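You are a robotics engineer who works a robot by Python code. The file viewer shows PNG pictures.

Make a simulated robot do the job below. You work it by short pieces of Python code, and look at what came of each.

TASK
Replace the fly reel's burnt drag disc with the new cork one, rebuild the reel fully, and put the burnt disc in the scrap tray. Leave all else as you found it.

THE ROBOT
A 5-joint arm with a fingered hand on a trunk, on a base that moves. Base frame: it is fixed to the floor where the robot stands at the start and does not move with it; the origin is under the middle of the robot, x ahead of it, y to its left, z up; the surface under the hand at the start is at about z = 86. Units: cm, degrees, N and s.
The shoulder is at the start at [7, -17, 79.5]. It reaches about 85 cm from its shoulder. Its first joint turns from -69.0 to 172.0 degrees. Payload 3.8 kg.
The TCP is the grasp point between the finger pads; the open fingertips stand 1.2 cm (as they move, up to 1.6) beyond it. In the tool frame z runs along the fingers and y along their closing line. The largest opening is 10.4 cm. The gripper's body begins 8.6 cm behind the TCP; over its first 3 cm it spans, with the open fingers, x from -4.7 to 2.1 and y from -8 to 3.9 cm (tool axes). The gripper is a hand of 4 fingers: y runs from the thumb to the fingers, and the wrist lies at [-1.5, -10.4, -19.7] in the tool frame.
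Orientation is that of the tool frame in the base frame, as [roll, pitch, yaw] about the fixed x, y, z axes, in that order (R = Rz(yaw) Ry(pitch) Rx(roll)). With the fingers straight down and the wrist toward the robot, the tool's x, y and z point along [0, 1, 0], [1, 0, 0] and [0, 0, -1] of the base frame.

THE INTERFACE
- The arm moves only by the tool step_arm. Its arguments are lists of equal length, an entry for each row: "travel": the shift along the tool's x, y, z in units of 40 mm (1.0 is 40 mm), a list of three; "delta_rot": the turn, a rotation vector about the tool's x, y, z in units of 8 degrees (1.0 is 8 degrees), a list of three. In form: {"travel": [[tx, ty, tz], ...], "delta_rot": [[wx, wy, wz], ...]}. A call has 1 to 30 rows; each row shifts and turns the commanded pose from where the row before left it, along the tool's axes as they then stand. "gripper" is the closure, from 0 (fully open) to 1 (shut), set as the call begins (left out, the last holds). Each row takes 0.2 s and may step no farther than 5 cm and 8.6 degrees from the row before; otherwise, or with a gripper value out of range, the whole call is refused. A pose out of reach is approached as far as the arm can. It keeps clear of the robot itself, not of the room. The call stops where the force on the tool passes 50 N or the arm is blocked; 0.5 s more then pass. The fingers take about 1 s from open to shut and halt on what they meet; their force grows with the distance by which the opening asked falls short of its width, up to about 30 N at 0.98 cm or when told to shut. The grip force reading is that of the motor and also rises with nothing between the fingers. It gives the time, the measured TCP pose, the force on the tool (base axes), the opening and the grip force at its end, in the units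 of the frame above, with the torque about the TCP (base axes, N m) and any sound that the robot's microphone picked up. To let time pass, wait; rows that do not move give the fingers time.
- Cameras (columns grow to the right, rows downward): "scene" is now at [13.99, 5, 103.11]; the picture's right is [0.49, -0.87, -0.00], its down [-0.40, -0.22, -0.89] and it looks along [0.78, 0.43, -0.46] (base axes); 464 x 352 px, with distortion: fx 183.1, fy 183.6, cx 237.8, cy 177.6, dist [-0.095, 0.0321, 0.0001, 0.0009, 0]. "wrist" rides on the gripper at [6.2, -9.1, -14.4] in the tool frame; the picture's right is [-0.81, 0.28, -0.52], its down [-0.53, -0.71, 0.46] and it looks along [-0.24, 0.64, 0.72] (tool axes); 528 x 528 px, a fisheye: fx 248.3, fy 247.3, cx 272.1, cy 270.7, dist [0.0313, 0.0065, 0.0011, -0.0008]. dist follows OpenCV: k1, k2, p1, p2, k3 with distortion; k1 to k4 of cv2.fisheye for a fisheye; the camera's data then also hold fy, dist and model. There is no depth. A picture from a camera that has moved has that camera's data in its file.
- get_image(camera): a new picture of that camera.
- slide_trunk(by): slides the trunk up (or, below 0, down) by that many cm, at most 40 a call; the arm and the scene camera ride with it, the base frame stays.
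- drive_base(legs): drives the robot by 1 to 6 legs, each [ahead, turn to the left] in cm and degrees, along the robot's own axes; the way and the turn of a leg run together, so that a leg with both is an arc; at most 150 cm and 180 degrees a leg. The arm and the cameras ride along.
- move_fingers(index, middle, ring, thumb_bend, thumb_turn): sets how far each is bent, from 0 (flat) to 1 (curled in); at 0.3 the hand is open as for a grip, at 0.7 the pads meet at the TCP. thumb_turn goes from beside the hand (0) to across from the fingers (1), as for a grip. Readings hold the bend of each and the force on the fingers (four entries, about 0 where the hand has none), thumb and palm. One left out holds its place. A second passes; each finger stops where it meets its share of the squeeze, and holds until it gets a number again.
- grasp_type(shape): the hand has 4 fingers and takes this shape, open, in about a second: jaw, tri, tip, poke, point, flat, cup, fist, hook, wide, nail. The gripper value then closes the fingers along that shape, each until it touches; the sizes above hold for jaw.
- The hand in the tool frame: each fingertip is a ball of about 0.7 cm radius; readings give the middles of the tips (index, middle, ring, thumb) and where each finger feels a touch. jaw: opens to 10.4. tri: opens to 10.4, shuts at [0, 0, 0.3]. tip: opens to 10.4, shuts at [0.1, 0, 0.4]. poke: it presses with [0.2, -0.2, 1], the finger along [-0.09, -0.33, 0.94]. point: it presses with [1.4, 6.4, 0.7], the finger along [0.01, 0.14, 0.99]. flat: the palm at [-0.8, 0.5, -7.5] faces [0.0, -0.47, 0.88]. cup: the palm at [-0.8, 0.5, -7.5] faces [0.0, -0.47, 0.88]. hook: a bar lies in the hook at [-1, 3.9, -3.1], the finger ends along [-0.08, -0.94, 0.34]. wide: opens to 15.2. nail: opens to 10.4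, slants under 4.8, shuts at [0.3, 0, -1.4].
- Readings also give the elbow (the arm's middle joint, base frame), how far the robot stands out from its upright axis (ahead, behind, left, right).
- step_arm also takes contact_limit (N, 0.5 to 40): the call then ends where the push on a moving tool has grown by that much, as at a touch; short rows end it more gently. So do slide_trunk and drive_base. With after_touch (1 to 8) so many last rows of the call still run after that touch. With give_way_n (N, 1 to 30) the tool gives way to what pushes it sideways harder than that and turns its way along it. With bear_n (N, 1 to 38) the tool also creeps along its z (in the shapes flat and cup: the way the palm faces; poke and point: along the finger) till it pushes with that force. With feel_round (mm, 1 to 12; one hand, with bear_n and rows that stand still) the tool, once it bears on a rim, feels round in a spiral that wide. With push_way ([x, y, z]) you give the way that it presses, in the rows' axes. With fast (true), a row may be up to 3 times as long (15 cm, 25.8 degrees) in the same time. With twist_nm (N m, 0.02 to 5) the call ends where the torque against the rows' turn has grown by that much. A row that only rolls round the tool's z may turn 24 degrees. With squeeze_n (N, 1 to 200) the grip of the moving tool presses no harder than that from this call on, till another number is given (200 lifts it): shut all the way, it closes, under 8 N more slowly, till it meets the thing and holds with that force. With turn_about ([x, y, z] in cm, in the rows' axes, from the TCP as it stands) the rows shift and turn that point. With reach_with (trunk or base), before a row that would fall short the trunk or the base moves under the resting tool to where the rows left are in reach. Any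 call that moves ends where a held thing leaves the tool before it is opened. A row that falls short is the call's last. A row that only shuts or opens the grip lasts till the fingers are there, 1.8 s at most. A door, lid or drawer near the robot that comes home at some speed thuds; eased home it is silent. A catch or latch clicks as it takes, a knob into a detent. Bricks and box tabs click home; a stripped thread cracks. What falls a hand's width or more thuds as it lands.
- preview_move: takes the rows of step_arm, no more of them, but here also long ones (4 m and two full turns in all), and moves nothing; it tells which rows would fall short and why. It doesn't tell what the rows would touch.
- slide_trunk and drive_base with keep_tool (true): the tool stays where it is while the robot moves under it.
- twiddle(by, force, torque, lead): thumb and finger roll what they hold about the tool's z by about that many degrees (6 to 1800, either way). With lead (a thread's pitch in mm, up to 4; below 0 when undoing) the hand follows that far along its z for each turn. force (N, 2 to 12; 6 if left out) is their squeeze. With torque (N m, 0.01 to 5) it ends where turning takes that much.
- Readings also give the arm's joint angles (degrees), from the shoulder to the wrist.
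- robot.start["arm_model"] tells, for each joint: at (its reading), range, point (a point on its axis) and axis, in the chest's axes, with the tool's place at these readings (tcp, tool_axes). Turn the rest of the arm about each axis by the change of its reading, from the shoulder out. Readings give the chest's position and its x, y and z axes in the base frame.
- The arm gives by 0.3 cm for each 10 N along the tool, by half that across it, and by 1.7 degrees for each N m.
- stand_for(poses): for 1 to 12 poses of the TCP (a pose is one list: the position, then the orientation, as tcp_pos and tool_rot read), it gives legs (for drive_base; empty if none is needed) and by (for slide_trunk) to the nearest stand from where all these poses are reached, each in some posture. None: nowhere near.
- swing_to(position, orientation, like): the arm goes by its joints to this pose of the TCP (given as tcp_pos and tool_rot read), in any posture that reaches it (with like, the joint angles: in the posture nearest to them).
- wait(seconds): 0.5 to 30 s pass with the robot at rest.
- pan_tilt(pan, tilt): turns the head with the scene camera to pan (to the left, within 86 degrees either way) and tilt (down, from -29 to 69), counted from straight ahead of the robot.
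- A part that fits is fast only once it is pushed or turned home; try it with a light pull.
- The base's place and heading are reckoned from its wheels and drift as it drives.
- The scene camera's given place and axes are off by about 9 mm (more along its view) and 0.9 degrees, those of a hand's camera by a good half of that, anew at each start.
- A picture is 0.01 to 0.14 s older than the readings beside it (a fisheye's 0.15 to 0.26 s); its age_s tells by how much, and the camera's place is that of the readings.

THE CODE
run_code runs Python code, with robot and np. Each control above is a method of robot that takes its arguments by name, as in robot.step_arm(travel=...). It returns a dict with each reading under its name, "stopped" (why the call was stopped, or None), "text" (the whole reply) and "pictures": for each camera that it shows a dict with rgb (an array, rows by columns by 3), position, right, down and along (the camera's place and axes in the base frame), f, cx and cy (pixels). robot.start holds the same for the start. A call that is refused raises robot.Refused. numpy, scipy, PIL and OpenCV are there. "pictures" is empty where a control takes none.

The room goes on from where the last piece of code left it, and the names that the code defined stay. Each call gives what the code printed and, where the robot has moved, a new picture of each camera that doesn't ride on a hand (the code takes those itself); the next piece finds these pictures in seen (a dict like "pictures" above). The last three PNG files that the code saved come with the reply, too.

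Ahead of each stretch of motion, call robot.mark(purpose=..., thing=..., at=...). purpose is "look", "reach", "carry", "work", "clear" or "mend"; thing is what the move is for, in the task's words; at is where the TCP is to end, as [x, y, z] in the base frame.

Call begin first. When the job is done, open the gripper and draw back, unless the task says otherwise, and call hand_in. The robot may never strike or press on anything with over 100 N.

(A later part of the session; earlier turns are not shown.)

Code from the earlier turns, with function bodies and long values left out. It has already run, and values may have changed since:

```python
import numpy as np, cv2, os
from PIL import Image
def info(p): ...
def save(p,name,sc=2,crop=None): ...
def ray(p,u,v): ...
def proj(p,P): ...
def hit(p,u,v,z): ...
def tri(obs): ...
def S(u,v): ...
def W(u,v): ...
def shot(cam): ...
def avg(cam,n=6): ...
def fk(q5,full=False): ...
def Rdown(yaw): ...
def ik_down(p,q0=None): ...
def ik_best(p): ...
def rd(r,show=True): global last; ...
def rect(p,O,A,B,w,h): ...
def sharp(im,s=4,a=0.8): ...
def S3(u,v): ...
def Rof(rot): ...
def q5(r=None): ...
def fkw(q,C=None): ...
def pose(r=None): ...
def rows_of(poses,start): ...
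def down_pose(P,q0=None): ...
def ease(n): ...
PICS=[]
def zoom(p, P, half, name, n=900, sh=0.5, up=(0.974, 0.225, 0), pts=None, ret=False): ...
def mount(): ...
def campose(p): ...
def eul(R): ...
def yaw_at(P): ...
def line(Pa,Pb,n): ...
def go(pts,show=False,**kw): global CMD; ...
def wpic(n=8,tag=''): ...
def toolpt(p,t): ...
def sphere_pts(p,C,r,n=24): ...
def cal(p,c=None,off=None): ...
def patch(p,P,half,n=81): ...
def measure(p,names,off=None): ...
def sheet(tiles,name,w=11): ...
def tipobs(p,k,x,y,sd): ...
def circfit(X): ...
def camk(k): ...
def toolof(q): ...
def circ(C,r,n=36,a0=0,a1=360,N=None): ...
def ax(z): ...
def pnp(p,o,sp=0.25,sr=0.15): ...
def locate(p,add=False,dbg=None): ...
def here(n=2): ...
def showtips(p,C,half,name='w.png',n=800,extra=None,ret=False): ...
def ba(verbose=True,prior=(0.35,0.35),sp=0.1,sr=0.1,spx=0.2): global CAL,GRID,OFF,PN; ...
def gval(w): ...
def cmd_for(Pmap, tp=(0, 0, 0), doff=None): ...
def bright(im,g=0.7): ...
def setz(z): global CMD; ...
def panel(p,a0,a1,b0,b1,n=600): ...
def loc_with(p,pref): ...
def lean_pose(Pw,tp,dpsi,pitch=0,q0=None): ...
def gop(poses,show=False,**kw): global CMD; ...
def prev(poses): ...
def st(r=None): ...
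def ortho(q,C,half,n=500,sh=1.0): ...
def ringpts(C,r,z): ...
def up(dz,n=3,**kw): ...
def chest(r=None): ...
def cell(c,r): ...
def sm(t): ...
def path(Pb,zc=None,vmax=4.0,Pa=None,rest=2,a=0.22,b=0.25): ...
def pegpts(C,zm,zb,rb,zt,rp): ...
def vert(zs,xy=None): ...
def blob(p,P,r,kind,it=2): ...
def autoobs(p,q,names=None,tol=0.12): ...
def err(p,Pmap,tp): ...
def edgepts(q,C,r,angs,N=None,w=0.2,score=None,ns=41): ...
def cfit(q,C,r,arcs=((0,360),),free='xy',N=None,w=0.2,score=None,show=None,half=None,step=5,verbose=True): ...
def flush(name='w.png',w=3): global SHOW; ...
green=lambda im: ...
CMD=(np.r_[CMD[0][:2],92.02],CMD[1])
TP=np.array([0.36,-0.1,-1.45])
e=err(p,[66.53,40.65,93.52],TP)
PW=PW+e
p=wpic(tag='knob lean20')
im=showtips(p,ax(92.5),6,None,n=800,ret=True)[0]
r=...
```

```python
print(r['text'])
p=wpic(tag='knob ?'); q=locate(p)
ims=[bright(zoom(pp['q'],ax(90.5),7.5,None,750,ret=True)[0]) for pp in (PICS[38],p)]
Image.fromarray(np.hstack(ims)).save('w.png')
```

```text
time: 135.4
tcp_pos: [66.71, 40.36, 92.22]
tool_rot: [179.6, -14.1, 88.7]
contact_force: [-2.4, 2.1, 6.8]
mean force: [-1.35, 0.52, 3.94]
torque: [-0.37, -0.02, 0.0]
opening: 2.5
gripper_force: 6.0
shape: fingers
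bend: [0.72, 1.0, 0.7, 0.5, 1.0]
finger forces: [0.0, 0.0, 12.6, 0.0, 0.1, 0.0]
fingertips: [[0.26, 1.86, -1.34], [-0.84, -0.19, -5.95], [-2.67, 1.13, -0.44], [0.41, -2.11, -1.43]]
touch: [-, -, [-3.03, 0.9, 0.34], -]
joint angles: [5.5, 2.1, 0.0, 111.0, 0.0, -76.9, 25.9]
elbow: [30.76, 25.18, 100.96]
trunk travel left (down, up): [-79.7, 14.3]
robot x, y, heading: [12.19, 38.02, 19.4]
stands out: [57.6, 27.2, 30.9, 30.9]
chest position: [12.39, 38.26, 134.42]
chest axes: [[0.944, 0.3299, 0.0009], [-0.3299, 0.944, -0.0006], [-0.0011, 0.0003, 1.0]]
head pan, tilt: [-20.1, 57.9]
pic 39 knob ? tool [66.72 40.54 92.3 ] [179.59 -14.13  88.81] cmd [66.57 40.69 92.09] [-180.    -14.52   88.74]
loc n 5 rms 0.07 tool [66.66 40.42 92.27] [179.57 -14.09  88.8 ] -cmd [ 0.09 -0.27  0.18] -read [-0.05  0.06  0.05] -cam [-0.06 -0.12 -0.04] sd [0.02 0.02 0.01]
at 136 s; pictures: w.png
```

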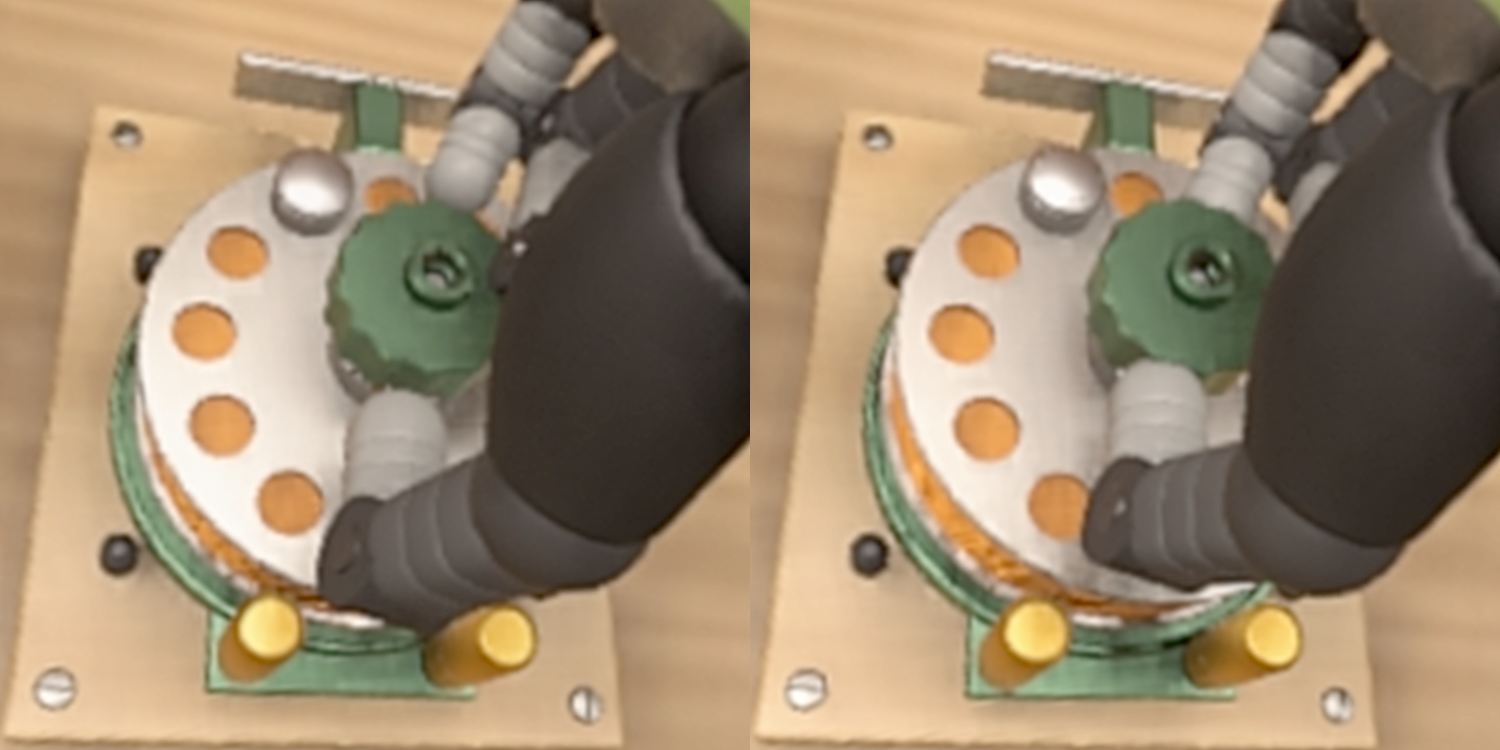

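```python
r=rd(robot.wait(seconds=0.5),False); st(); print(r['bend'],r['fingertips'])
```

```text
t 136.2  tcp [66.67, 40.3, 92.34] [179.6, -14.0, 88.8] F [-1.6, 1.3, 6.3] T [-0.42, -0.06, -0.04] open 2.6 gf 6.0 ff [0.0, 0.0, 11.9, 0.0] tips [0.26, 1.86, -1.34] [0.39, -2.2, -1.4] cz 134.42 {'mean force': [-2.14, 1.86, 7.19], 'touch': [None, None, [-2.86, 1.03, 0.4], None]}
[0.72, 1.0, 0.69, 0.5, 1.0] [[0.26, 1.86, -1.34], [-0.84, -0.19, -5.95], [-2.61, 1.2, -0.36], [0.39, -2.2, -1.4]]
at 136 s; pictures: scene
```

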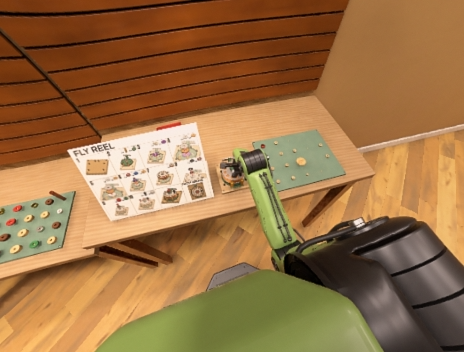

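```python
for i in range(3):
    r=gop([(CMD[0]+[0.02,0.07,0.12],CMD[1])]*3); st(); print(r['bend'],r['fingertips'][2])
    if 'heard' in r or r['stopped'] or r['mean force'][2]<-2.5 or r['finger forces'][2]<2: break
p=wpic(tag='knob pull5'); q=locate(p)
ims=[bright(zoom(pp['q'],ax(90.5),7.5,None,750,ret=True)[0]) for pp in (PICS[39],p)]
Image.fromarray(np.hstack(ims)).save('w.png')
```

```text
t 137.3  tcp [66.77, 40.47, 92.49] [179.5, -14.0, 88.9] F [-1.9, 1.1, 7.8] T [-0.47, -0.07, -0.07] open 2.66 gf 7.1 ff [0.0, 0.0, 14.6, 0.0] tips [0.29, 1.96, -1.31] [0.39, -2.2, -1.4] cz 134.42 {'mean force': [-1.8, 2.14, 6.21], 'touch': [None, None, [-3.21, 1.08, 0.53], None]}
[0.71, 1.0, 0.67, 0.5, 1.0] [-2.78, 1.26, -0.16]
t 138.4  tcp [66.84, 40.4, 92.48] [179.4, -14.0, 89.0] F [-1.2, -1.2, 7.4] T [-0.5, -0.08, -0.01] open 2.7 gf 10.6 ff [0.0, 0.0, 20.9, 0.1] tips [0.16, 1.85, -1.25] [0.43, -2.36, -1.38] cz 134.42 {'mean force': [-0.39, 0.06, 6.7], 'touch': [None, None, [-3.27, 0.63, 0.51], None]}
[0.71, 1.0, 0.7, 0.5, 1.0] [-2.91, 0.87, -0.19]
t 139.2  tcp [66.85, 40.37, 92.51] [179.7, -14.1, 88.7] F [-2.4, 0.7, 5.8] T [-0.35, -0.14, -0.08] open 2.7 gf 8.1 ff [0.0, 0.0, 17.2, 0.1] tips [0.17, 2.02, -1.25] [0.46, -2.16, -1.41] cz 134.42 {'mean force': [-2.69, 0.43, 5.41], 'touch': [None, None, [-2.97, 1.61, 0.67], None]}
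[0.71, 1.0, 0.63, 0.5, 1.0] [-2.53, 1.82, -0.13]
pic 40 knob pull5 tool [66.79 40.28 92.51] [179.59 -14.03  88.82] cmd [66.63 40.9  92.45] [-180.    -14.52   88.74]
loc n 5 rms 0.06 tool [66.77 40.31 92.52] [179.63 -13.98  88.77] -cmd [ 0.15 -0.59  0.07] -read [-0.08 -0.06  0.01] -cam [-0.02  0.02  0.01] sd [0.02 0.02 0.01]
at 139 s; pictures: scene, w.png
```

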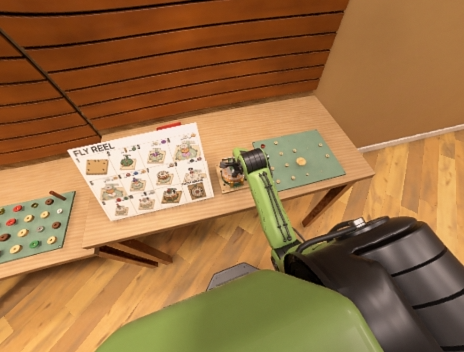

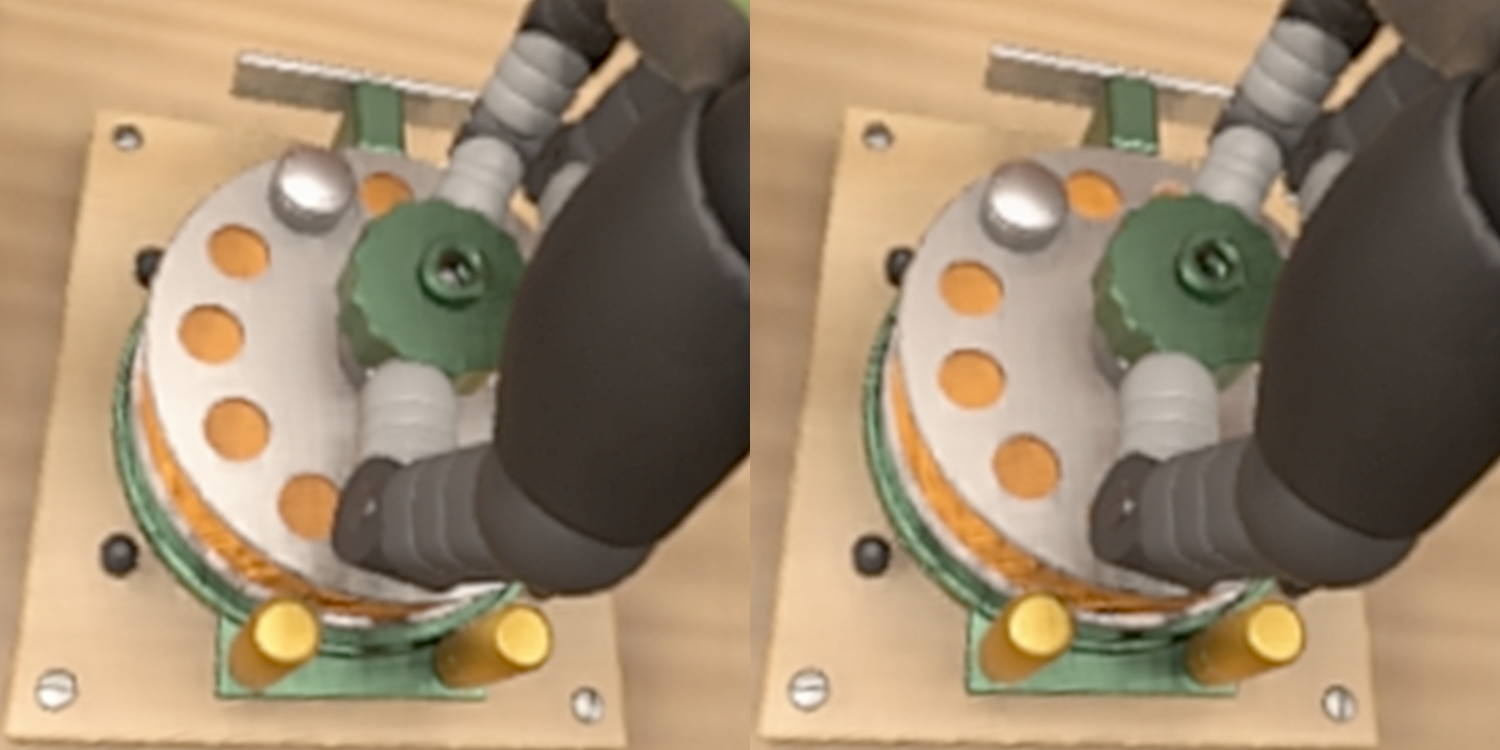

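```python
for i in range(3):
    r=gop([(CMD[0]+[0.0,0.03,0.12],CMD[1])]*3); st(); print(r['bend'],r['fingertips'][2])
    if 'heard' in r or r['stopped'] or r['mean force'][2]<-1.5 or r['finger forces'][2]<2: break
p=wpic(tag='knob pull6'); q=locate(p)
ims=[bright(zoom(pp['q'],ax(90.5),7.5,None,750,ret=True)[0]) for pp in (PICS[39],p)]
Image.fromarray(np.hstack(ims)).save('w.png')
```

```text
t 139.9  tcp [66.83, 40.4, 92.52] [179.8, -14.1, 88.8] F [-1.4, 0.2, 2.1] T [-0.31, -0.1, -0.05] open 2.7 gf 6.6 ff [0.0, 0.1, 13.0, 0.1] tips [0.17, 2.02, -1.25] [0.3, -2.16, -1.38] cz 134.46 {'mean force': [-1.27, -0.23, 2.71], 'touch': [None, None, [-2.93, 1.58, 0.74], None]}
[0.71, 1.0, 0.63, 0.5, 1.0] [-2.6, 1.76, -0.14]
t 140.6  tcp [66.75, 40.46, 92.43] [179.9, -14.2, 88.7] F [-1.3, -0.9, 0.0] T [-0.28, -0.07, -0.06] open 2.7 gf 6.3 ff [0.0, 0.1, 11.7, 0.0] tips [0.17, 2.02, -1.25] [0.3, -2.16, -1.38] cz 134.43 {'mean force': [-1.23, -1.78, 1.27], 'touch': [None, None, [-2.96, 1.77, 0.68], None]}
[0.71, 1.0, 0.63, 0.5, 1.0] [-2.6, 1.76, -0.14]
t 141.3  tcp [66.75, 40.51, 92.45] [180.0, -14.3, 88.5] F [-0.4, -2.9, -1.8] T [-0.23, -0.04, -0.1] open 2.71 gf 4.3 ff [0.1, 0.0, 9.6, 0.0] tips [0.17, 2.02, -1.25] [0.3, -2.16, -1.38] cz 134.43 {'mean force': [0.07, -2.34, -1.58], 'touch': [None, None, [-3.01, 1.72, 0.68], None]}
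[0.71, 1.0, 0.62, 0.5, 1.0] [-2.6, 1.76, -0.14]
pic 41 knob pull6 tool [66.76 40.39 92.57] [179.86 -14.36  88.55] cmd [66.63 40.99 92.81] [-180.    -14.52   88.74]
loc n 5 rms 0.08 tool [66.8  40.5  92.55] [179.89 -14.23  88.7 ] -cmd [ 0.17 -0.49 -0.26] -read [ 0.05 -0.01  0.1 ] -cam [ 0.03  0.11 -0.02] sd [0.02 0.02 0.01]
at 141 s; pictures: scene, w.png
```

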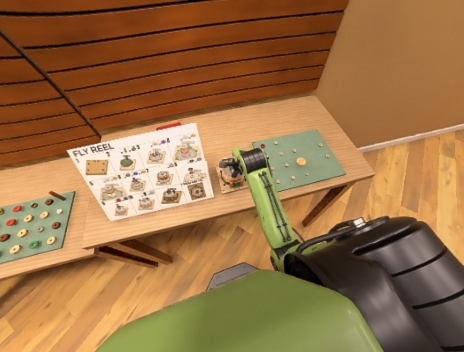

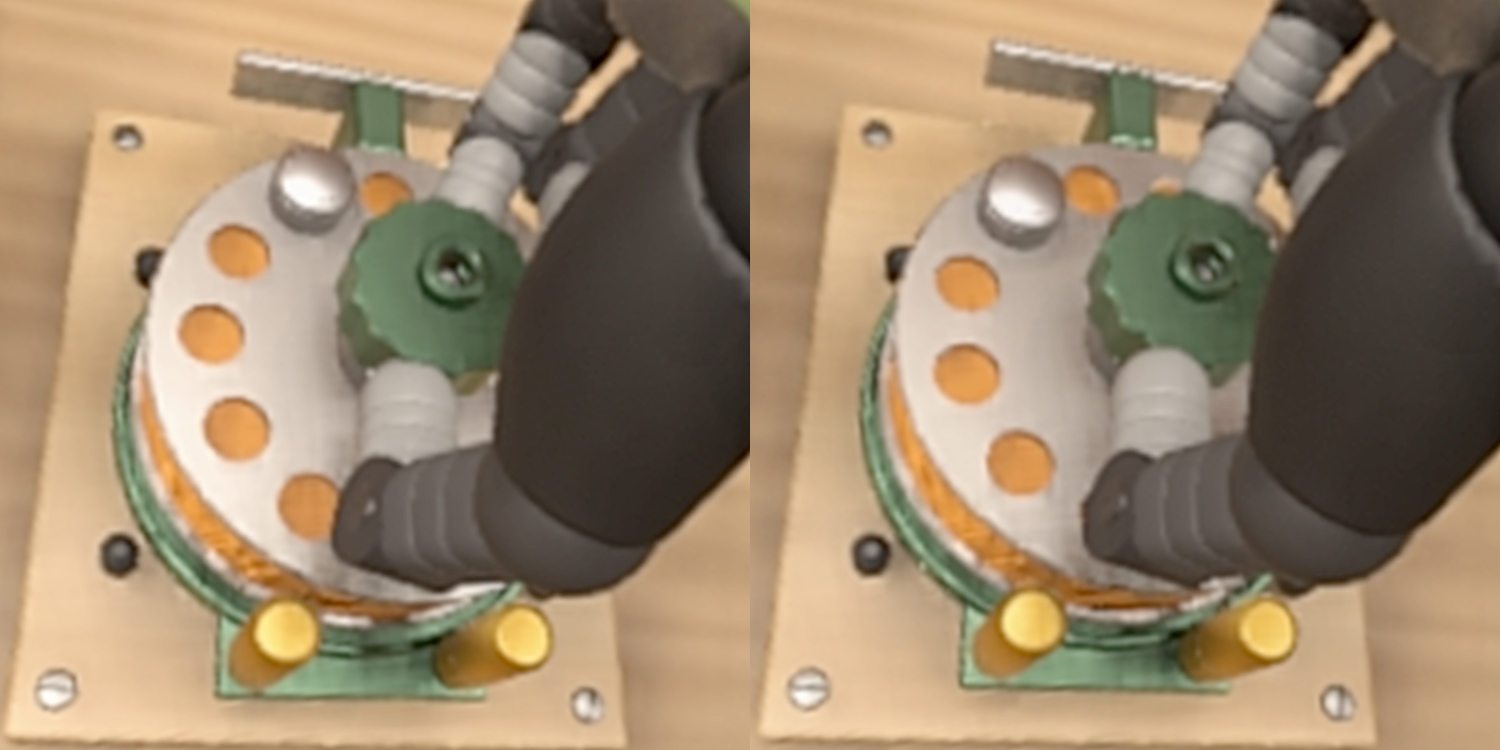

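```python
robot.mark(purpose='work',thing='fly reel (try turning the green knob with a firm grip)',at=[66.6,40.6,92.1])
P0,R0=CMD
r=gop([(P0+[-0.01,-0.15,-0.2],R0),(P0+[-0.02,-0.28,-0.4],R0)]); st()
r=rd(robot.move_fingers(ring=0.8),False); st(); print(r['bend'],r['fingertips'][2])
P0,R0=CMD
r=gop([(P0+[0,-0.04,-0.15],R0),(P0+[0,-0.06,-0.25],R0),(P0+[0,-0.06,-0.25],R0),(P0+[0,-0.06,-0.25],R0)]); st()
p=wpic(tag='knob seated'); q=locate(p)
ims=[bright(zoom(pp['q'],ax(90.5),7.5,None,750,ret=True)[0]) for pp in (PICS[38],p)]
Image.fromarray(np.hstack(ims)).save('w.png')
```

```text
t 142.0  tcp [66.77, 40.49, 92.44] [179.6, -14.2, 88.7] F [-1.9, 1.5, 4.9] T [-0.33, -0.08, -0.04] open 2.7 gf 5.8 ff [0.1, 0.0, 11.7, 0.0] tips [0.17, 2.02, -1.25] [0.3, -2.16, -1.38] cz 134.47 {'touch': [None, None, [-3.06, 1.65, 0.61], None]}
t 143.4  tcp [66.91, 40.41, 92.36] [179.8, -14.3, 88.5] F [-0.8, -0.7, -0.2] T [-0.13, -0.01, 0.01] open 2.0 gf 0.9 ff [0.0, 0.1, 0.4, 0.0] tips [0.36, 1.71, -1.49] [0.16, -1.84, -1.56] cz 134.42 {'mean force': [-0.64, -0.27, 1.23], 'touch': [None, None, [-3.07, -0.1, 0.02], None]}
[0.73, 1.0, 0.73, 0.5, 1.0] [-2.68, 0.31, -0.54]
t 144.4  tcp [66.84, 40.61, 92.04] [179.8, -14.3, 88.7] F [-1.3, 1.5, 0.4] T [-0.01, -0.02, 0.0] open 1.9 gf 25.7 ff [25.3, 0.1, 0.0, 26.7] tips [0.24, 1.53, -1.51] [0.37, -1.78, -1.49] cz 134.43 {'mean force': [-1.2, 0.92, 0.22], 'touch': [[0.34, 1.64, -1.44], None, None, [0.28, -1.59, -1.47]]}
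pic 42 knob seated tool [66.69 40.58 92.06] [179.88 -14.41  88.7 ] cmd [66.61 40.65 92.16] [-180.    -14.52   88.74]
loc n 5 rms 0.07 tool [66.68 40.73 92.01] [179.87 -14.47  88.77] -cmd [ 0.07  0.08 -0.15] -read [-0.16  0.12 -0.03] -cam [-0.01  0.15 -0.06] sd [0.02 0.02 0.01]
at 144 s; pictures: scene, w.png
```

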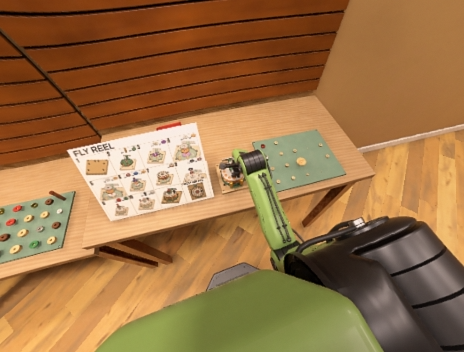

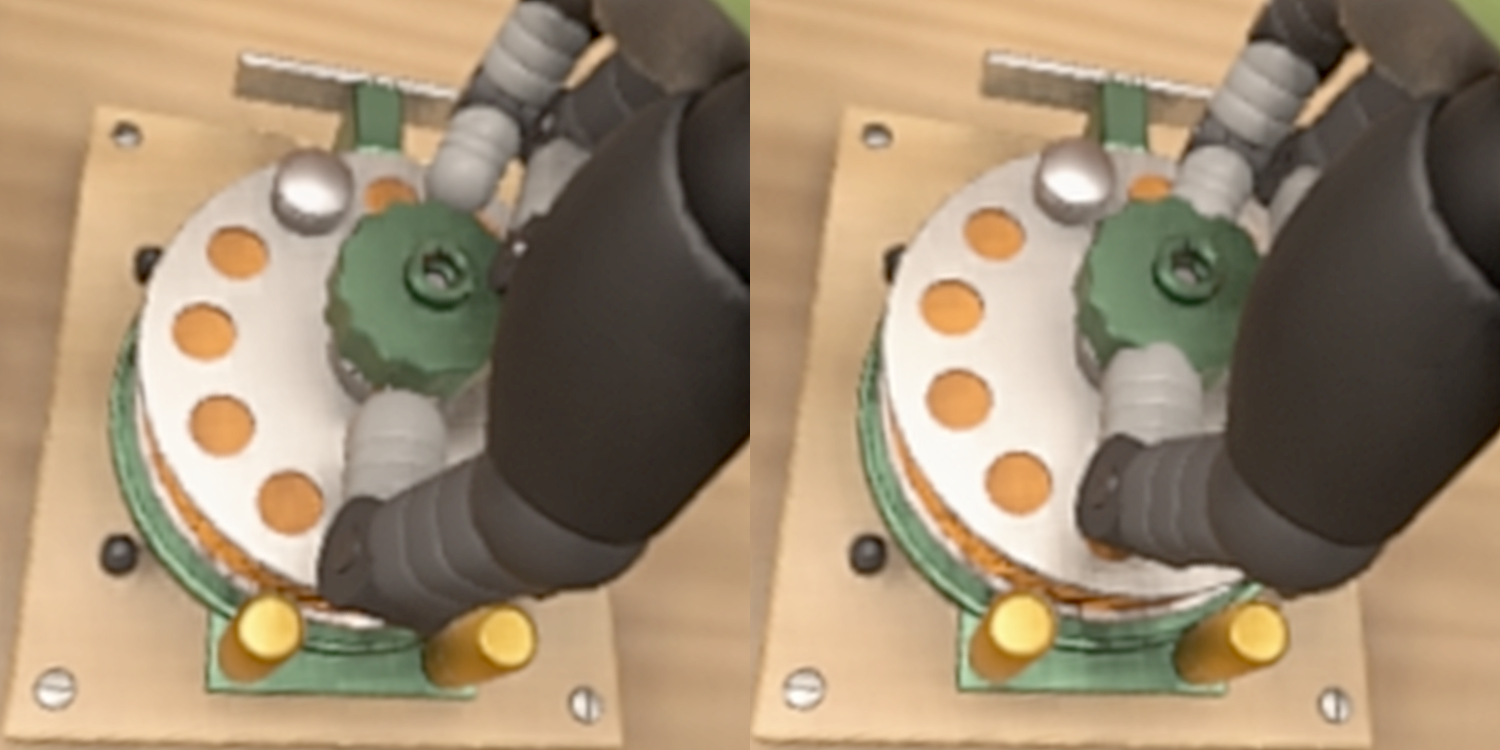

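```python
P0,R0=CMD
r=gop([(P0+[-0.05,-0.03,0.12],R0)]*2,gripper=0.62); st()
r=gop([CMD]*2,gripper=1.0,squeeze_n=30); st()
p=wpic(tag='knob regrip'); q=locate(p); pA=p
f=last['fingertips']; TP=(np.array(f[0])+np.array(f[3]))/2; TP[0]=0.33; print(TP)
PW=CMD[0]+CMD[1]@TP+[0,0,-0.08]
r=gop([lean_pose(PW,TP,d)[0] for d in (-18,-14,-10,-6,-2,2,2,2)],twist_nm=0.7); st(); print(r['text'] if r['stopped'] else '')
p=wpic(tag='knob twist2'); q=locate(p)
ims=[bright(ortho(pp['q'],ax(94.1),2.6,500)) for pp in (pA,p)]
ims2=[bright(ortho(pp['q'],ax(87.6),8.5,500,0.5)) for pp in (pA,p)]
Image.fromarray(np.vstack([np.hstack(ims),np.hstack(ims2)])).save('w.png')
```

```text
t 145.3  tcp [66.63, 40.54, 92.14] [179.8, -14.4, 88.7] F [0.0, 0.1, 0.4] T [0.0, 0.01, -0.01] open 3.45 gf 0.1 ff [0.1, 0.1, 0.0, 0.0] tips [0.21, 2.42, -1.44] [0.18, -2.62, -1.5] cz 134.43 {}
t 146.6  tcp [66.61, 40.53, 92.15] [-179.9, -14.4, 88.6] F [1.2, -1.6, 0.9] T [0.01, 0.17, 0.0] open 2.71 gf 29.5 ff [28.0, 0.0, 0.1, 24.7] tips [0.18, 1.93, -1.39] [0.26, -2.18, -1.56] cz 134.43 {'mean force': [0.39, -0.51, 0.58], 'touch': [[0.28, 1.57, -1.42], None, None, [0.2, -1.64, -1.1]]}
pic 43 knob regrip tool [66.65 40.57 92.19] [-179.97  -14.33   88.55] cmd [66.56 40.62 92.28] [-180.    -14.52   88.74]
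loc n 5 rms 0.07 tool [66.63 40.58 92.09] [-179.99  -14.41   88.64] -cmd [ 0.07 -0.04 -0.19] -read [ 0.02  0.05 -0.06] -cam [-0.03  0.01 -0.11] sd [0.02 0.02 0.01]
[ 0.33 -0.13 -1.48]
t 148.4  tcp [66.8, 40.38, 92.11] [-179.9, 1.4, 110.6] F [-0.1, -1.7, 1.0] T [0.08, 0.0, -0.06] open 2.54 gf 30.1 ff [29.3, 0.1, 0.0, 27.7] tips [0.18, 1.93, -1.39] [0.39, -2.06, -1.52] cz 134.43 {'mean force': [0.69, -2.83, 0.88], 'touch': [[0.18, 1.56, -1.43], None, None, [0.35, -1.66, -1.51]]}

pic 44 knob twist2 tool [66.73 40.34 92.31] [-179.94    1.35  110.61] cmd [66.68 40.27 92.24] [-180.      1.34  110.62]
loc n 11 rms 0.06 tool [66.8  40.27 92.15] [179.88   1.06 110.17] -cmd [ 0.12 -0.   -0.09] -read [-0.   -0.11  0.04] -cam [ 0.07 -0.07 -0.16] sd [0.01 0.02 0.01]
at 148 s; pictures: scene, w.png
```

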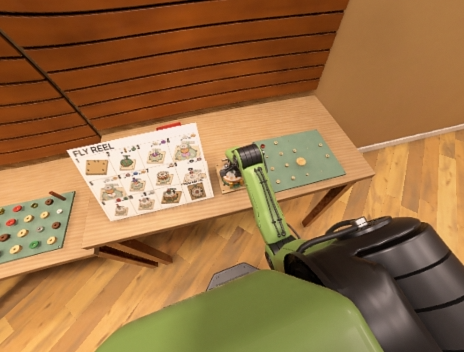

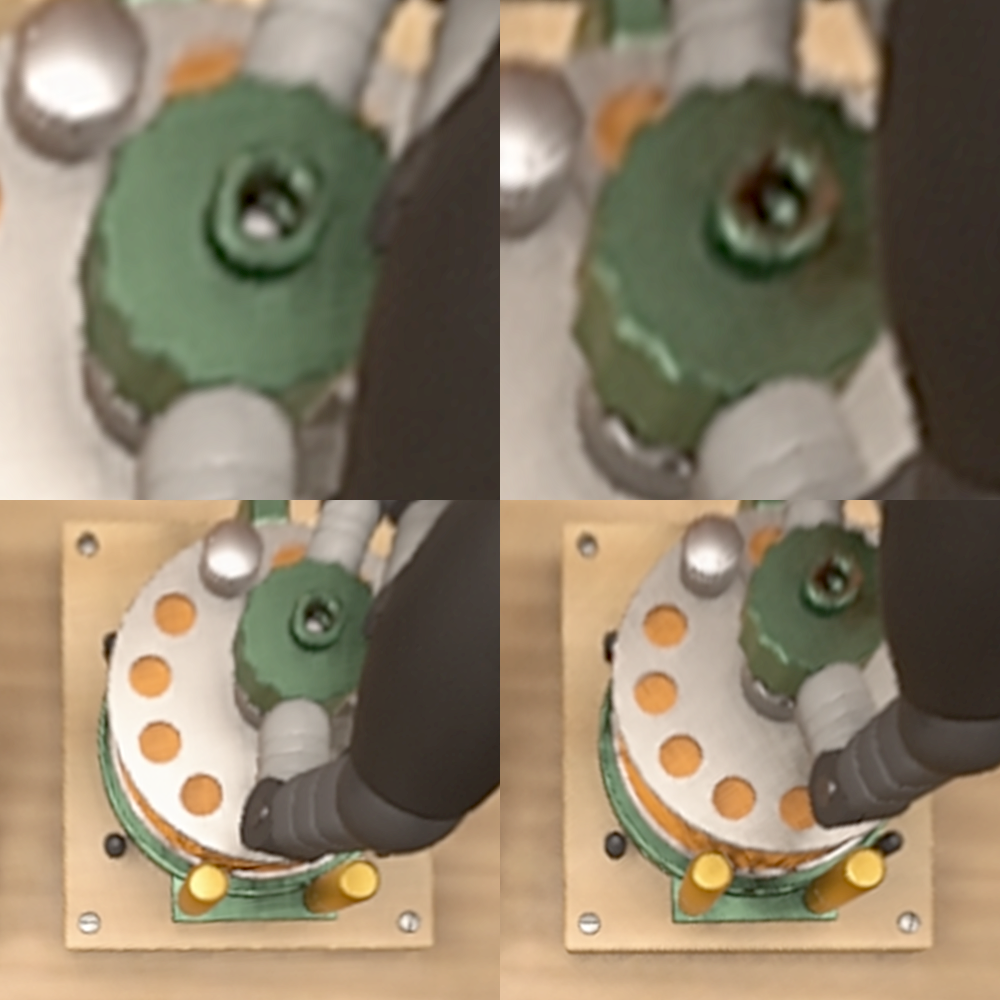

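```python
PW=PW+[-0.02,0.02,0.03]
r=gop([lean_pose(PW,TP,d)[0] for d in (5,9,13,13,13)],twist_nm=0.7); st(); print(r['text'] if r['stopped'] else '')
p=wpic(tag='knob twist3'); q=locate(p)
ims=[bright(ortho(pp['q'],ax(94.1)+[0.1,-0.15,0],2.3,500)) for pp in (PICS[43],PICS[44],p)]
Image.fromarray(np.hstack(ims)).save('w.png')
```

```text
t 149.5  tcp [66.86, 40.21, 92.15] [179.9, 8.7, 121.4] F [0.4, -1.7, 1.2] T [0.08, 0.08, -0.02] open 2.54 gf 30.0 ff [32.6, 0.1, 0.0, 27.6] tips [0.18, 1.93, -1.39] [0.26, -2.1, -1.52] cz 134.43 {'mean force': [0.85, -1.67, -0.23], 'touch': [[0.14, 1.62, -1.33], None, None, [0.24, -1.68, -1.51]]}

pic 45 knob twist3 tool [66.83 40.24 92.2 ] [179.96   8.57 121.27] cmd [66.81 40.19 92.33] [-180.      8.84  121.67]
loc n 12 rms 0.07 tool [66.89 40.27 92.17] [179.91   8.59 121.34] -cmd [ 0.08  0.08 -0.16] -read [0.03 0.06 0.02] -cam [ 0.06  0.03 -0.03] sd [0.01 0.02 0.01]
at 150 s; pictures: scene, w.png
```

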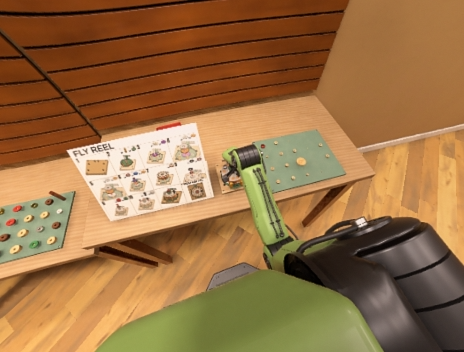

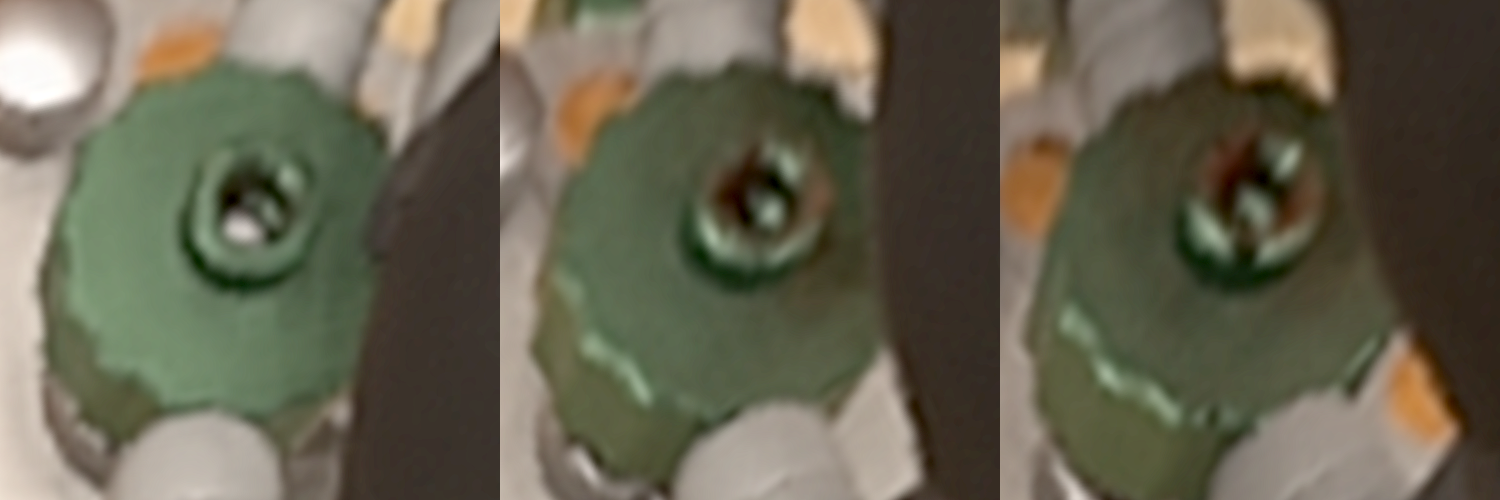

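```python
robot.mark(purpose='work',thing='fly reel (try lifting the green knob)',at=(CMD[0]+[0,0,0.3]).tolist())
r=up(0.25,4); st()
p=wpic(tag='knob lift test'); q=locate(p)
ims=[bright(zoom(pp['q'],ax(90.5),7.5,None,750,ret=True)[0]) for pp in (PICS[45],p)]
Image.fromarray(np.hstack(ims)).save('w.png')
```

```text
t 150.4  tcp [66.93, 40.38, 92.44] [179.9, 8.7, 121.4] F [-0.7, 0.4, -2.1] T [0.06, 0.0, -0.03] open 2.51 gf 29.5 ff [32.0, 0.0, 0.0, 27.5] tips [0.18, 1.93, -1.39] [0.14, -2.13, -1.5] cz 134.42 {'mean force': [-0.52, 0.88, -2.66], 'touch': [[0.14, 1.54, -1.26], None, None, [0.24, -1.72, -1.48]]}
pic 46 knob lift test tool [66.9  40.41 92.46] [179.94   8.57 121.22] cmd [66.81 40.19 92.58] [-180.      8.84  121.67]
loc n 12 rms 0.07 tool [66.87 40.34 92.36] [179.93   8.53 121.31] -cmd [ 0.06  0.16 -0.22] -read [-0.06 -0.04 -0.08] -cam [-0.03 -0.07 -0.1 ] sd [0.01 0.02 0.01]
at 150 s; pictures: scene, w.png
```

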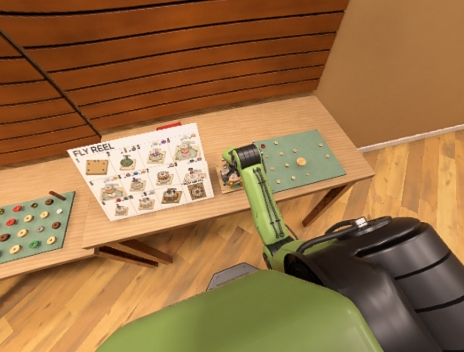

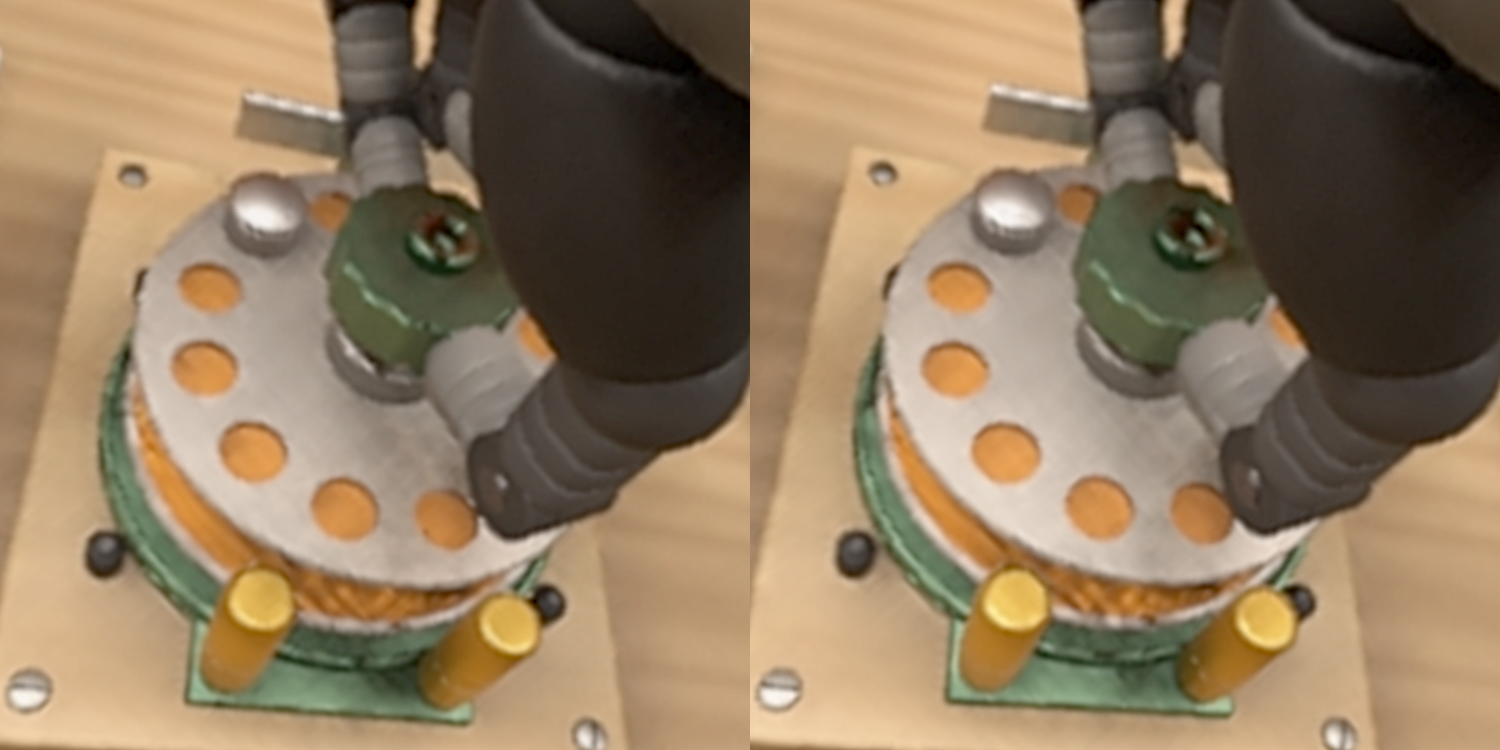

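```python
robot.mark(purpose='work',thing='fly reel (unscrew the green knob)',at=[66.9,40.2,92.3])
PW=PW+[-0.03,0.05,0.05]
r=gop([lean_pose(PW+[0,0,z],TP,d)[0] for d,z in ((15,0.1),(20,0.03),(25,0),(30,0),(34,0),(36,0),(36,0))],squeeze_n=12,twist_nm=0.4); st()
TURN=56
p=wpic(tag='stroke1 end'); q=locate(p)
KAX=p['P']+p['R']@[0.22,-0.08,-1.45]; print('knob centre',KAX)
im=bright(zoom(q,ax(91),7,None,700,ret=True)[0]); Image.fromarray(im).save('w.png')
```

```text
t 151.9  tcp [67.45, 40.17, 92.49] [179.8, 28.5, 144.5] F [0.5, -1.0, -0.4] T [0.09, 0.05, -0.06] open 2.58 gf 12.3 ff [18.3, 0.1, 0.0, 15.1] tips [0.24, 2.04, -1.31] [0.22, -2.19, -1.51] cz 134.43 {'touch': [[0.16, 1.58, -1.19], None, None, [0.08, -1.54, -1.45]]}
pic 47 stroke1 end tool [67.48 40.26 92.49] [179.9   28.6  144.71] cmd [67.27 40.17 92.65] [-180.     28.48  144.78]
loc n 1 rms -1.00 tool [67.48 40.26 92.49] [179.9   28.6  144.71] -cmd [ 0.21  0.09 -0.16] -read [ 0.03  0.09 -0.  ] -cam [0. 0. 0.] sd [1. 1. 1.]
knob centre [66.71 40.71 93.65]
at 152 s; pictures: scene, w.png
```

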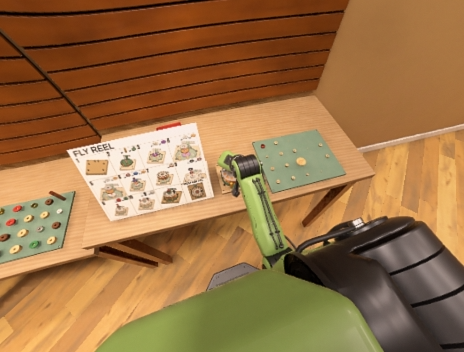

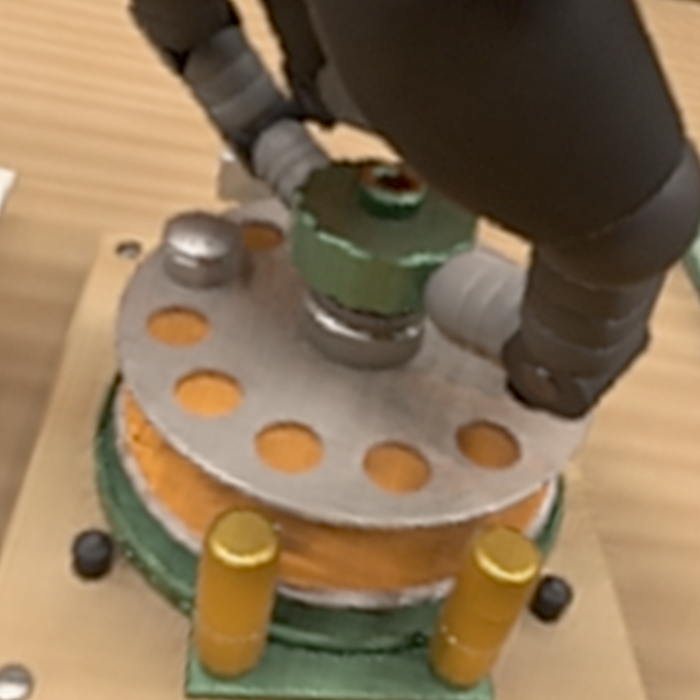

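```python
def sweep(a,b,n):
    t=np.arange(1,n+1)/n; return a+(b-a)*(0.55*sm(t)+0.45*t)
PWN=PW.copy()
TPT=np.array([0.08,-0.1,0.33])
PK=np.array([66.52,40.56,93.8])      # commanded place of the grip point
ds=sweep(36,-34,14); poses=[lean_pose(PWN,TP,36)[0]]
for i,d in enumerate(ds):
    s=sm((i+1)/6); poses.append(lean_pose(PWN*(1-s)+PK*s,TP*(1-s)+TPT*s,d)[0])
tr,dr=rows_of(poses,CMD); print(np.linalg.norm(dr,axis=1).max()*8)
r=gop(poses,gripper=0.58); st()
r=rd(robot.grasp_type(shape='tip'),False); st()
r=gop([CMD]*2,gripper=0.6); st()
p=wpic(tag='stroke2 start'); q=locate(p)
im=showtips(p,ax(92.5),6,None,n=700,extra=circ([66.6,40.6,94.12],1.63),ret=True)[0]
Image.fromarray(bright(im)).save('w.png')
```

```text
7.5621640072109875
t 156.2  tcp [66.66, 40.18, 93.99] [179.7, -26.8, 75.0] F [0.9, 0.5, 0.6] T [-0.01, 0.0, 0.04] open 4.27 gf 0.1 ff [0.0, 0.0, 0.0, 0.0] tips [0.09, 2.83, -1.42] [0.1, -2.94, -1.55] cz 134.43 {}
t 157.1  tcp [66.64, 40.22, 93.99] [179.9, -27.0, 75.0] F [-0.2, -0.1, 0.5] T [-0.03, -0.01, 0.01] open 9.4 gf 0.0 ff [0.0, 0.1, 0.2, 0.0] tips [0.06, 5.57, 0.32] [0.07, -5.78, 0.17] cz 134.43 {}
t 158.9  tcp [66.64, 40.22, 93.99] [179.9, -27.0, 75.0] F [-0.2, -0.5, 0.2] T [0.0, -0.02, 0.0] open 4.07 gf 0.1 ff [0.1, 0.0, 0.0, 0.0] tips [0.05, 2.72, 0.37] [-0.07, -2.81, 0.36] cz 134.43 {'mean force': [-0.19, 0.26, 0.04]}
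pic 48 stroke2 start tool [66.57 40.31 93.96] [179.9  -26.95  74.83] cmd [66.56 40.32 94.06] [-180.    -26.8    75.03]
loc n 4 rms 0.09 tool [66.58 40.32 93.89] [179.87 -26.93  74.92] -cmd [ 0.02  0.   -0.17] -read [-0.06  0.1  -0.1 ] -cam [ 0.01  0.01 -0.07] sd [0.05 0.03 0.01]
tips [array([69.26, 39.82, 93.59]), array([63.89, 41.16, 93.53])] mid [66.57 40.49 93.56]
at 159 s; pictures: scene, w.png
```

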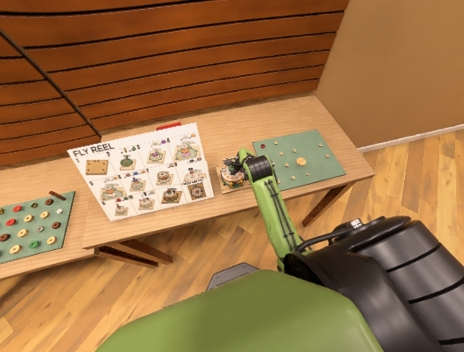

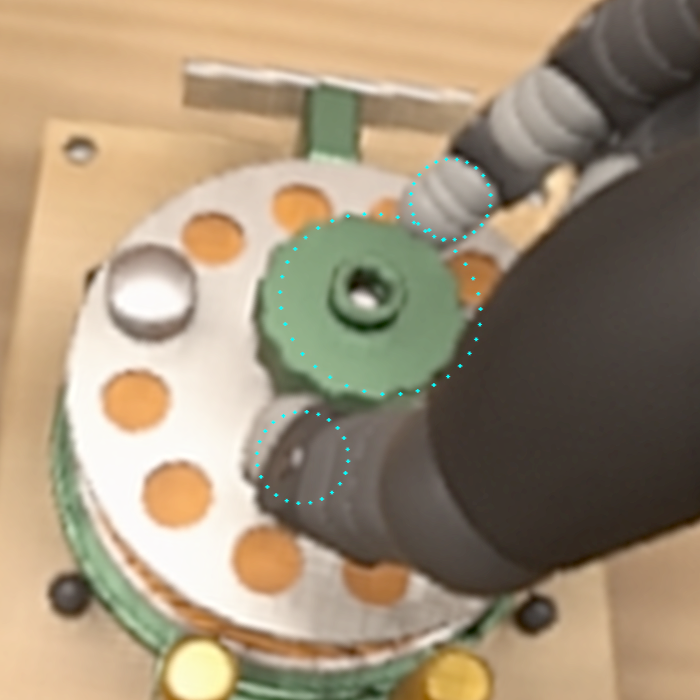

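```python
K,kr,_=cfit(p['q'],[66.55,40.85,94.12],1.62,((-25,100),(215,280)),'xy',score=green,show=1); flush()
e=err(p,np.r_[K[:2],93.65],TPT); print(e); PK=PK+e
def stroke(a,b,rise,pull=0.22,sq=9,**kw):
    global PK
    ds=sweep(a,b,13)
    poses=[lean_pose(PK,TPT,a)[0]]+[lean_pose(PK+[0,0,rise*(i+1)/13],TPT,d)[0] for i,d in enumerate(ds)]
    PK=PK+[0,0,rise]
    if pull: poses+=[lean_pose(PK+[0,0,pull],TPT,b)[0]]*4
    r=gop(poses,gripper=1.0,squeeze_n=sq,**kw); st(); return r
def back(a,b,g=0.6):
    ds=sweep(a,b,13)
    r=gop([lean_pose(PK+[0,0,0.05],TPT,a)[0]]+[lean_pose(PK,TPT,d)[0] for d in ds],gripper=g); st(); return r
r=gop([lean_pose(PK,TPT,-34)[0]]); st()
r=stroke(-34,36,0.03); TURN+=68
p=wpic(tag='stroke2 end'); q=locate(p)
im=bright(zoom(q,ax(91),7,None,700,ret=True)[0]); Image.fromarray(im).save('s.png')
```

```text
circle [66.44 40.88 94.12] r 1.620 tilt [0. 0.] inl 34/38 rms 0.020
[-0.1   0.32  0.02]
t 159.6  tcp [66.56, 40.63, 94.0] [179.8, -26.5, 75.9] F [-0.1, -0.1, 0.1] T [-0.01, 0.0, 0.0] open 4.07 gf 0.1 ff [0.0, 0.0, 0.0, 0.1] tips [-0.02, 2.79, 0.37] [0.0, -2.92, 0.27] cz 134.43 {}
t 163.9  tcp [66.53, 41.12, 94.2] [-179.9, 27.3, 145.5] F [-0.4, -0.6, -2.8] T [0.03, -0.01, -0.02] open 2.9 gf 9.4 ff [6.3, 0.0, 0.0, 7.3] tips [0.04, 2.12, 0.48] [-0.02, -2.2, 0.35] cz 134.43 {'mean force': [-0.44, -0.62, -1.98], 'touch': [[0.01, 1.67, 0.37], None, None, [-0.02, -1.73, 0.26]]}
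pic 49 stroke2 end tool [66.58 41.04 94.16] [179.93  27.37 145.45] cmd [66.41 41.01 94.4 ] [-180.     27.44  145.72]
loc n 11 rms 0.10 tool [66.5  41.15 94.23] [179.96  27.32 145.52] -cmd [ 0.09  0.14 -0.17] -read [-0.03  0.03  0.03] -cam [-0.09  0.1   0.07] sd [0.02 0.01 0.01]
at 164 s; pictures: scene, w.png, s.png
```

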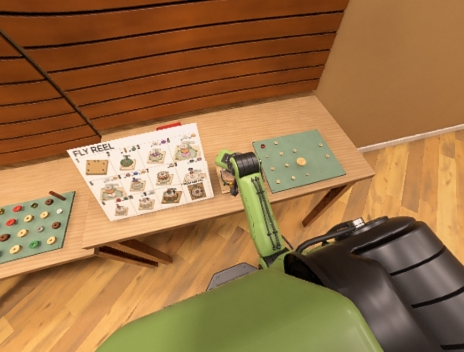

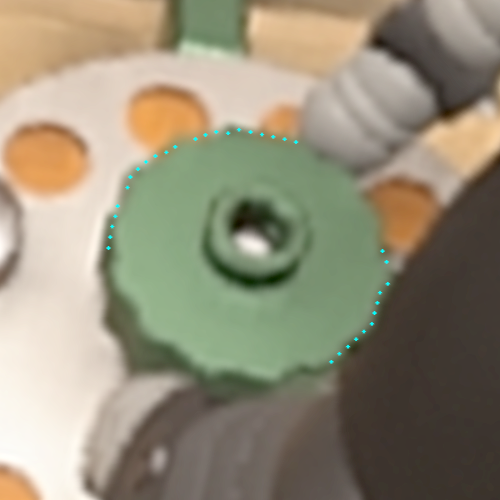

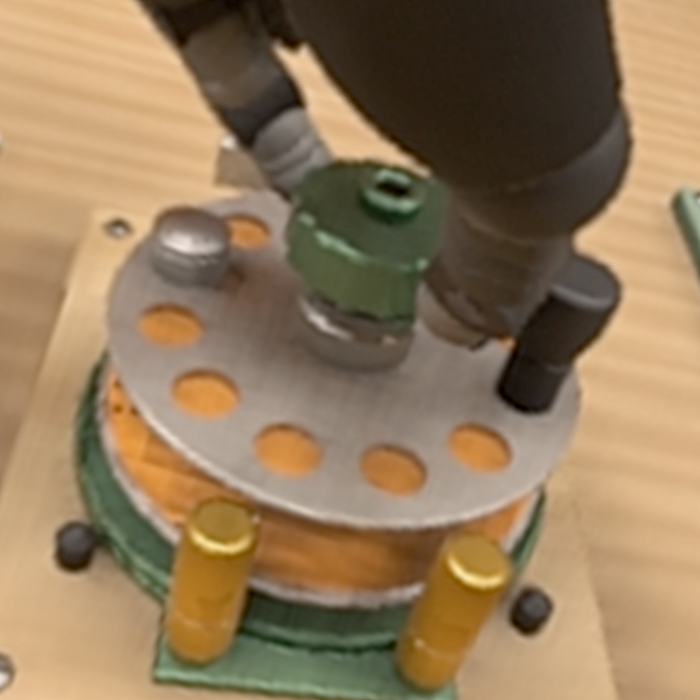

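```python
print('pinch centre',p['P']+p['R']@TPT)
PK=PK+[0.0,-0.08,-0.05]
back(36,-34); stroke(-34,36,0.03,pull=0); TURN+=68
back(36,-34); stroke(-34,36,0.03); TURN+=68
p=wpic(tag='stroke4 end'); q=locate(p); print('pinch centre',p['P']+p['R']@TPT,TURN)
ims=[bright(zoom(pp['q'],ax(92.5),4,None,700,ret=True)[0]) for pp in (PICS[49],p)]
Image.fromarray(np.hstack(ims)).save('w.png')
```

```text
pinch centre [66.51 41.02 93.9 ]
t 167.2  tcp [66.5, 40.54, 93.92] [179.9, -26.7, 75.6] F [0.7, -0.1, -1.2] T [-0.01, 0.01, -0.03] open 4.15 gf 0.1 ff [0.1, 0.0, 0.1, 0.0] tips [0.05, 2.7, 0.37] [0.02, -2.91, 0.28] cz 134.43 {}
t 171.0  tcp [66.48, 40.94, 94.09] [-180.0, 27.6, 145.6] F [-0.7, -2.1, -0.1] T [0.04, 0.02, -0.03] open 2.9 gf 9.0 ff [6.8, 0.0, 0.1, 8.7] tips [0.0, 2.07, 0.43] [-0.01, -2.23, 0.2] cz 134.43 {'touch': [[0.07, 1.63, 0.32], None, None, [-0.14, -1.69, 0.44]]}
t 175.1  tcp [66.56, 40.58, 93.97] [179.8, -26.7, 75.4] F [0.5, 0.8, -0.2] T [-0.01, 0.04, 0.0] open 4.08 gf 0.0 ff [0.1, 0.1, 0.0, 0.0] tips [0.04, 2.79, 0.43] [-0.01, -2.92, 0.39] cz 134.43 {}
t 179.5  tcp [66.46, 41.07, 94.08] [179.8, 27.2, 145.1] F [-1.7, -2.7, -1.4] T [-0.01, 0.03, 0.0] open 2.79 gf 8.5 ff [7.6, 0.0, 0.1, 9.0] tips [-0.03, 2.15, 0.42] [0.05, -2.22, 0.39] cz 134.43 {'mean force': [-0.56, -1.58, -1.84], 'touch': [[0.0, 1.68, 0.45], None, None, [0.07, -1.68, 0.23]]}
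pic 50 stroke4 end tool [66.48 40.97 94.22] [179.93  27.11 145.26] cmd [66.41 40.93 94.41] [180.    27.4  145.56]
loc n 11 rms 0.09 tool [66.51 41.09 94.18] [179.89  27.14 145.2 ] -cmd [ 0.1   0.17 -0.23] -read [0.05 0.02 0.1 ] -cam [ 0.03  0.12 -0.04] sd [0.02 0.01 0.01]
pinch centre [66.52 40.97 93.85] 260
at 180 s; pictures: scene, w.png
```

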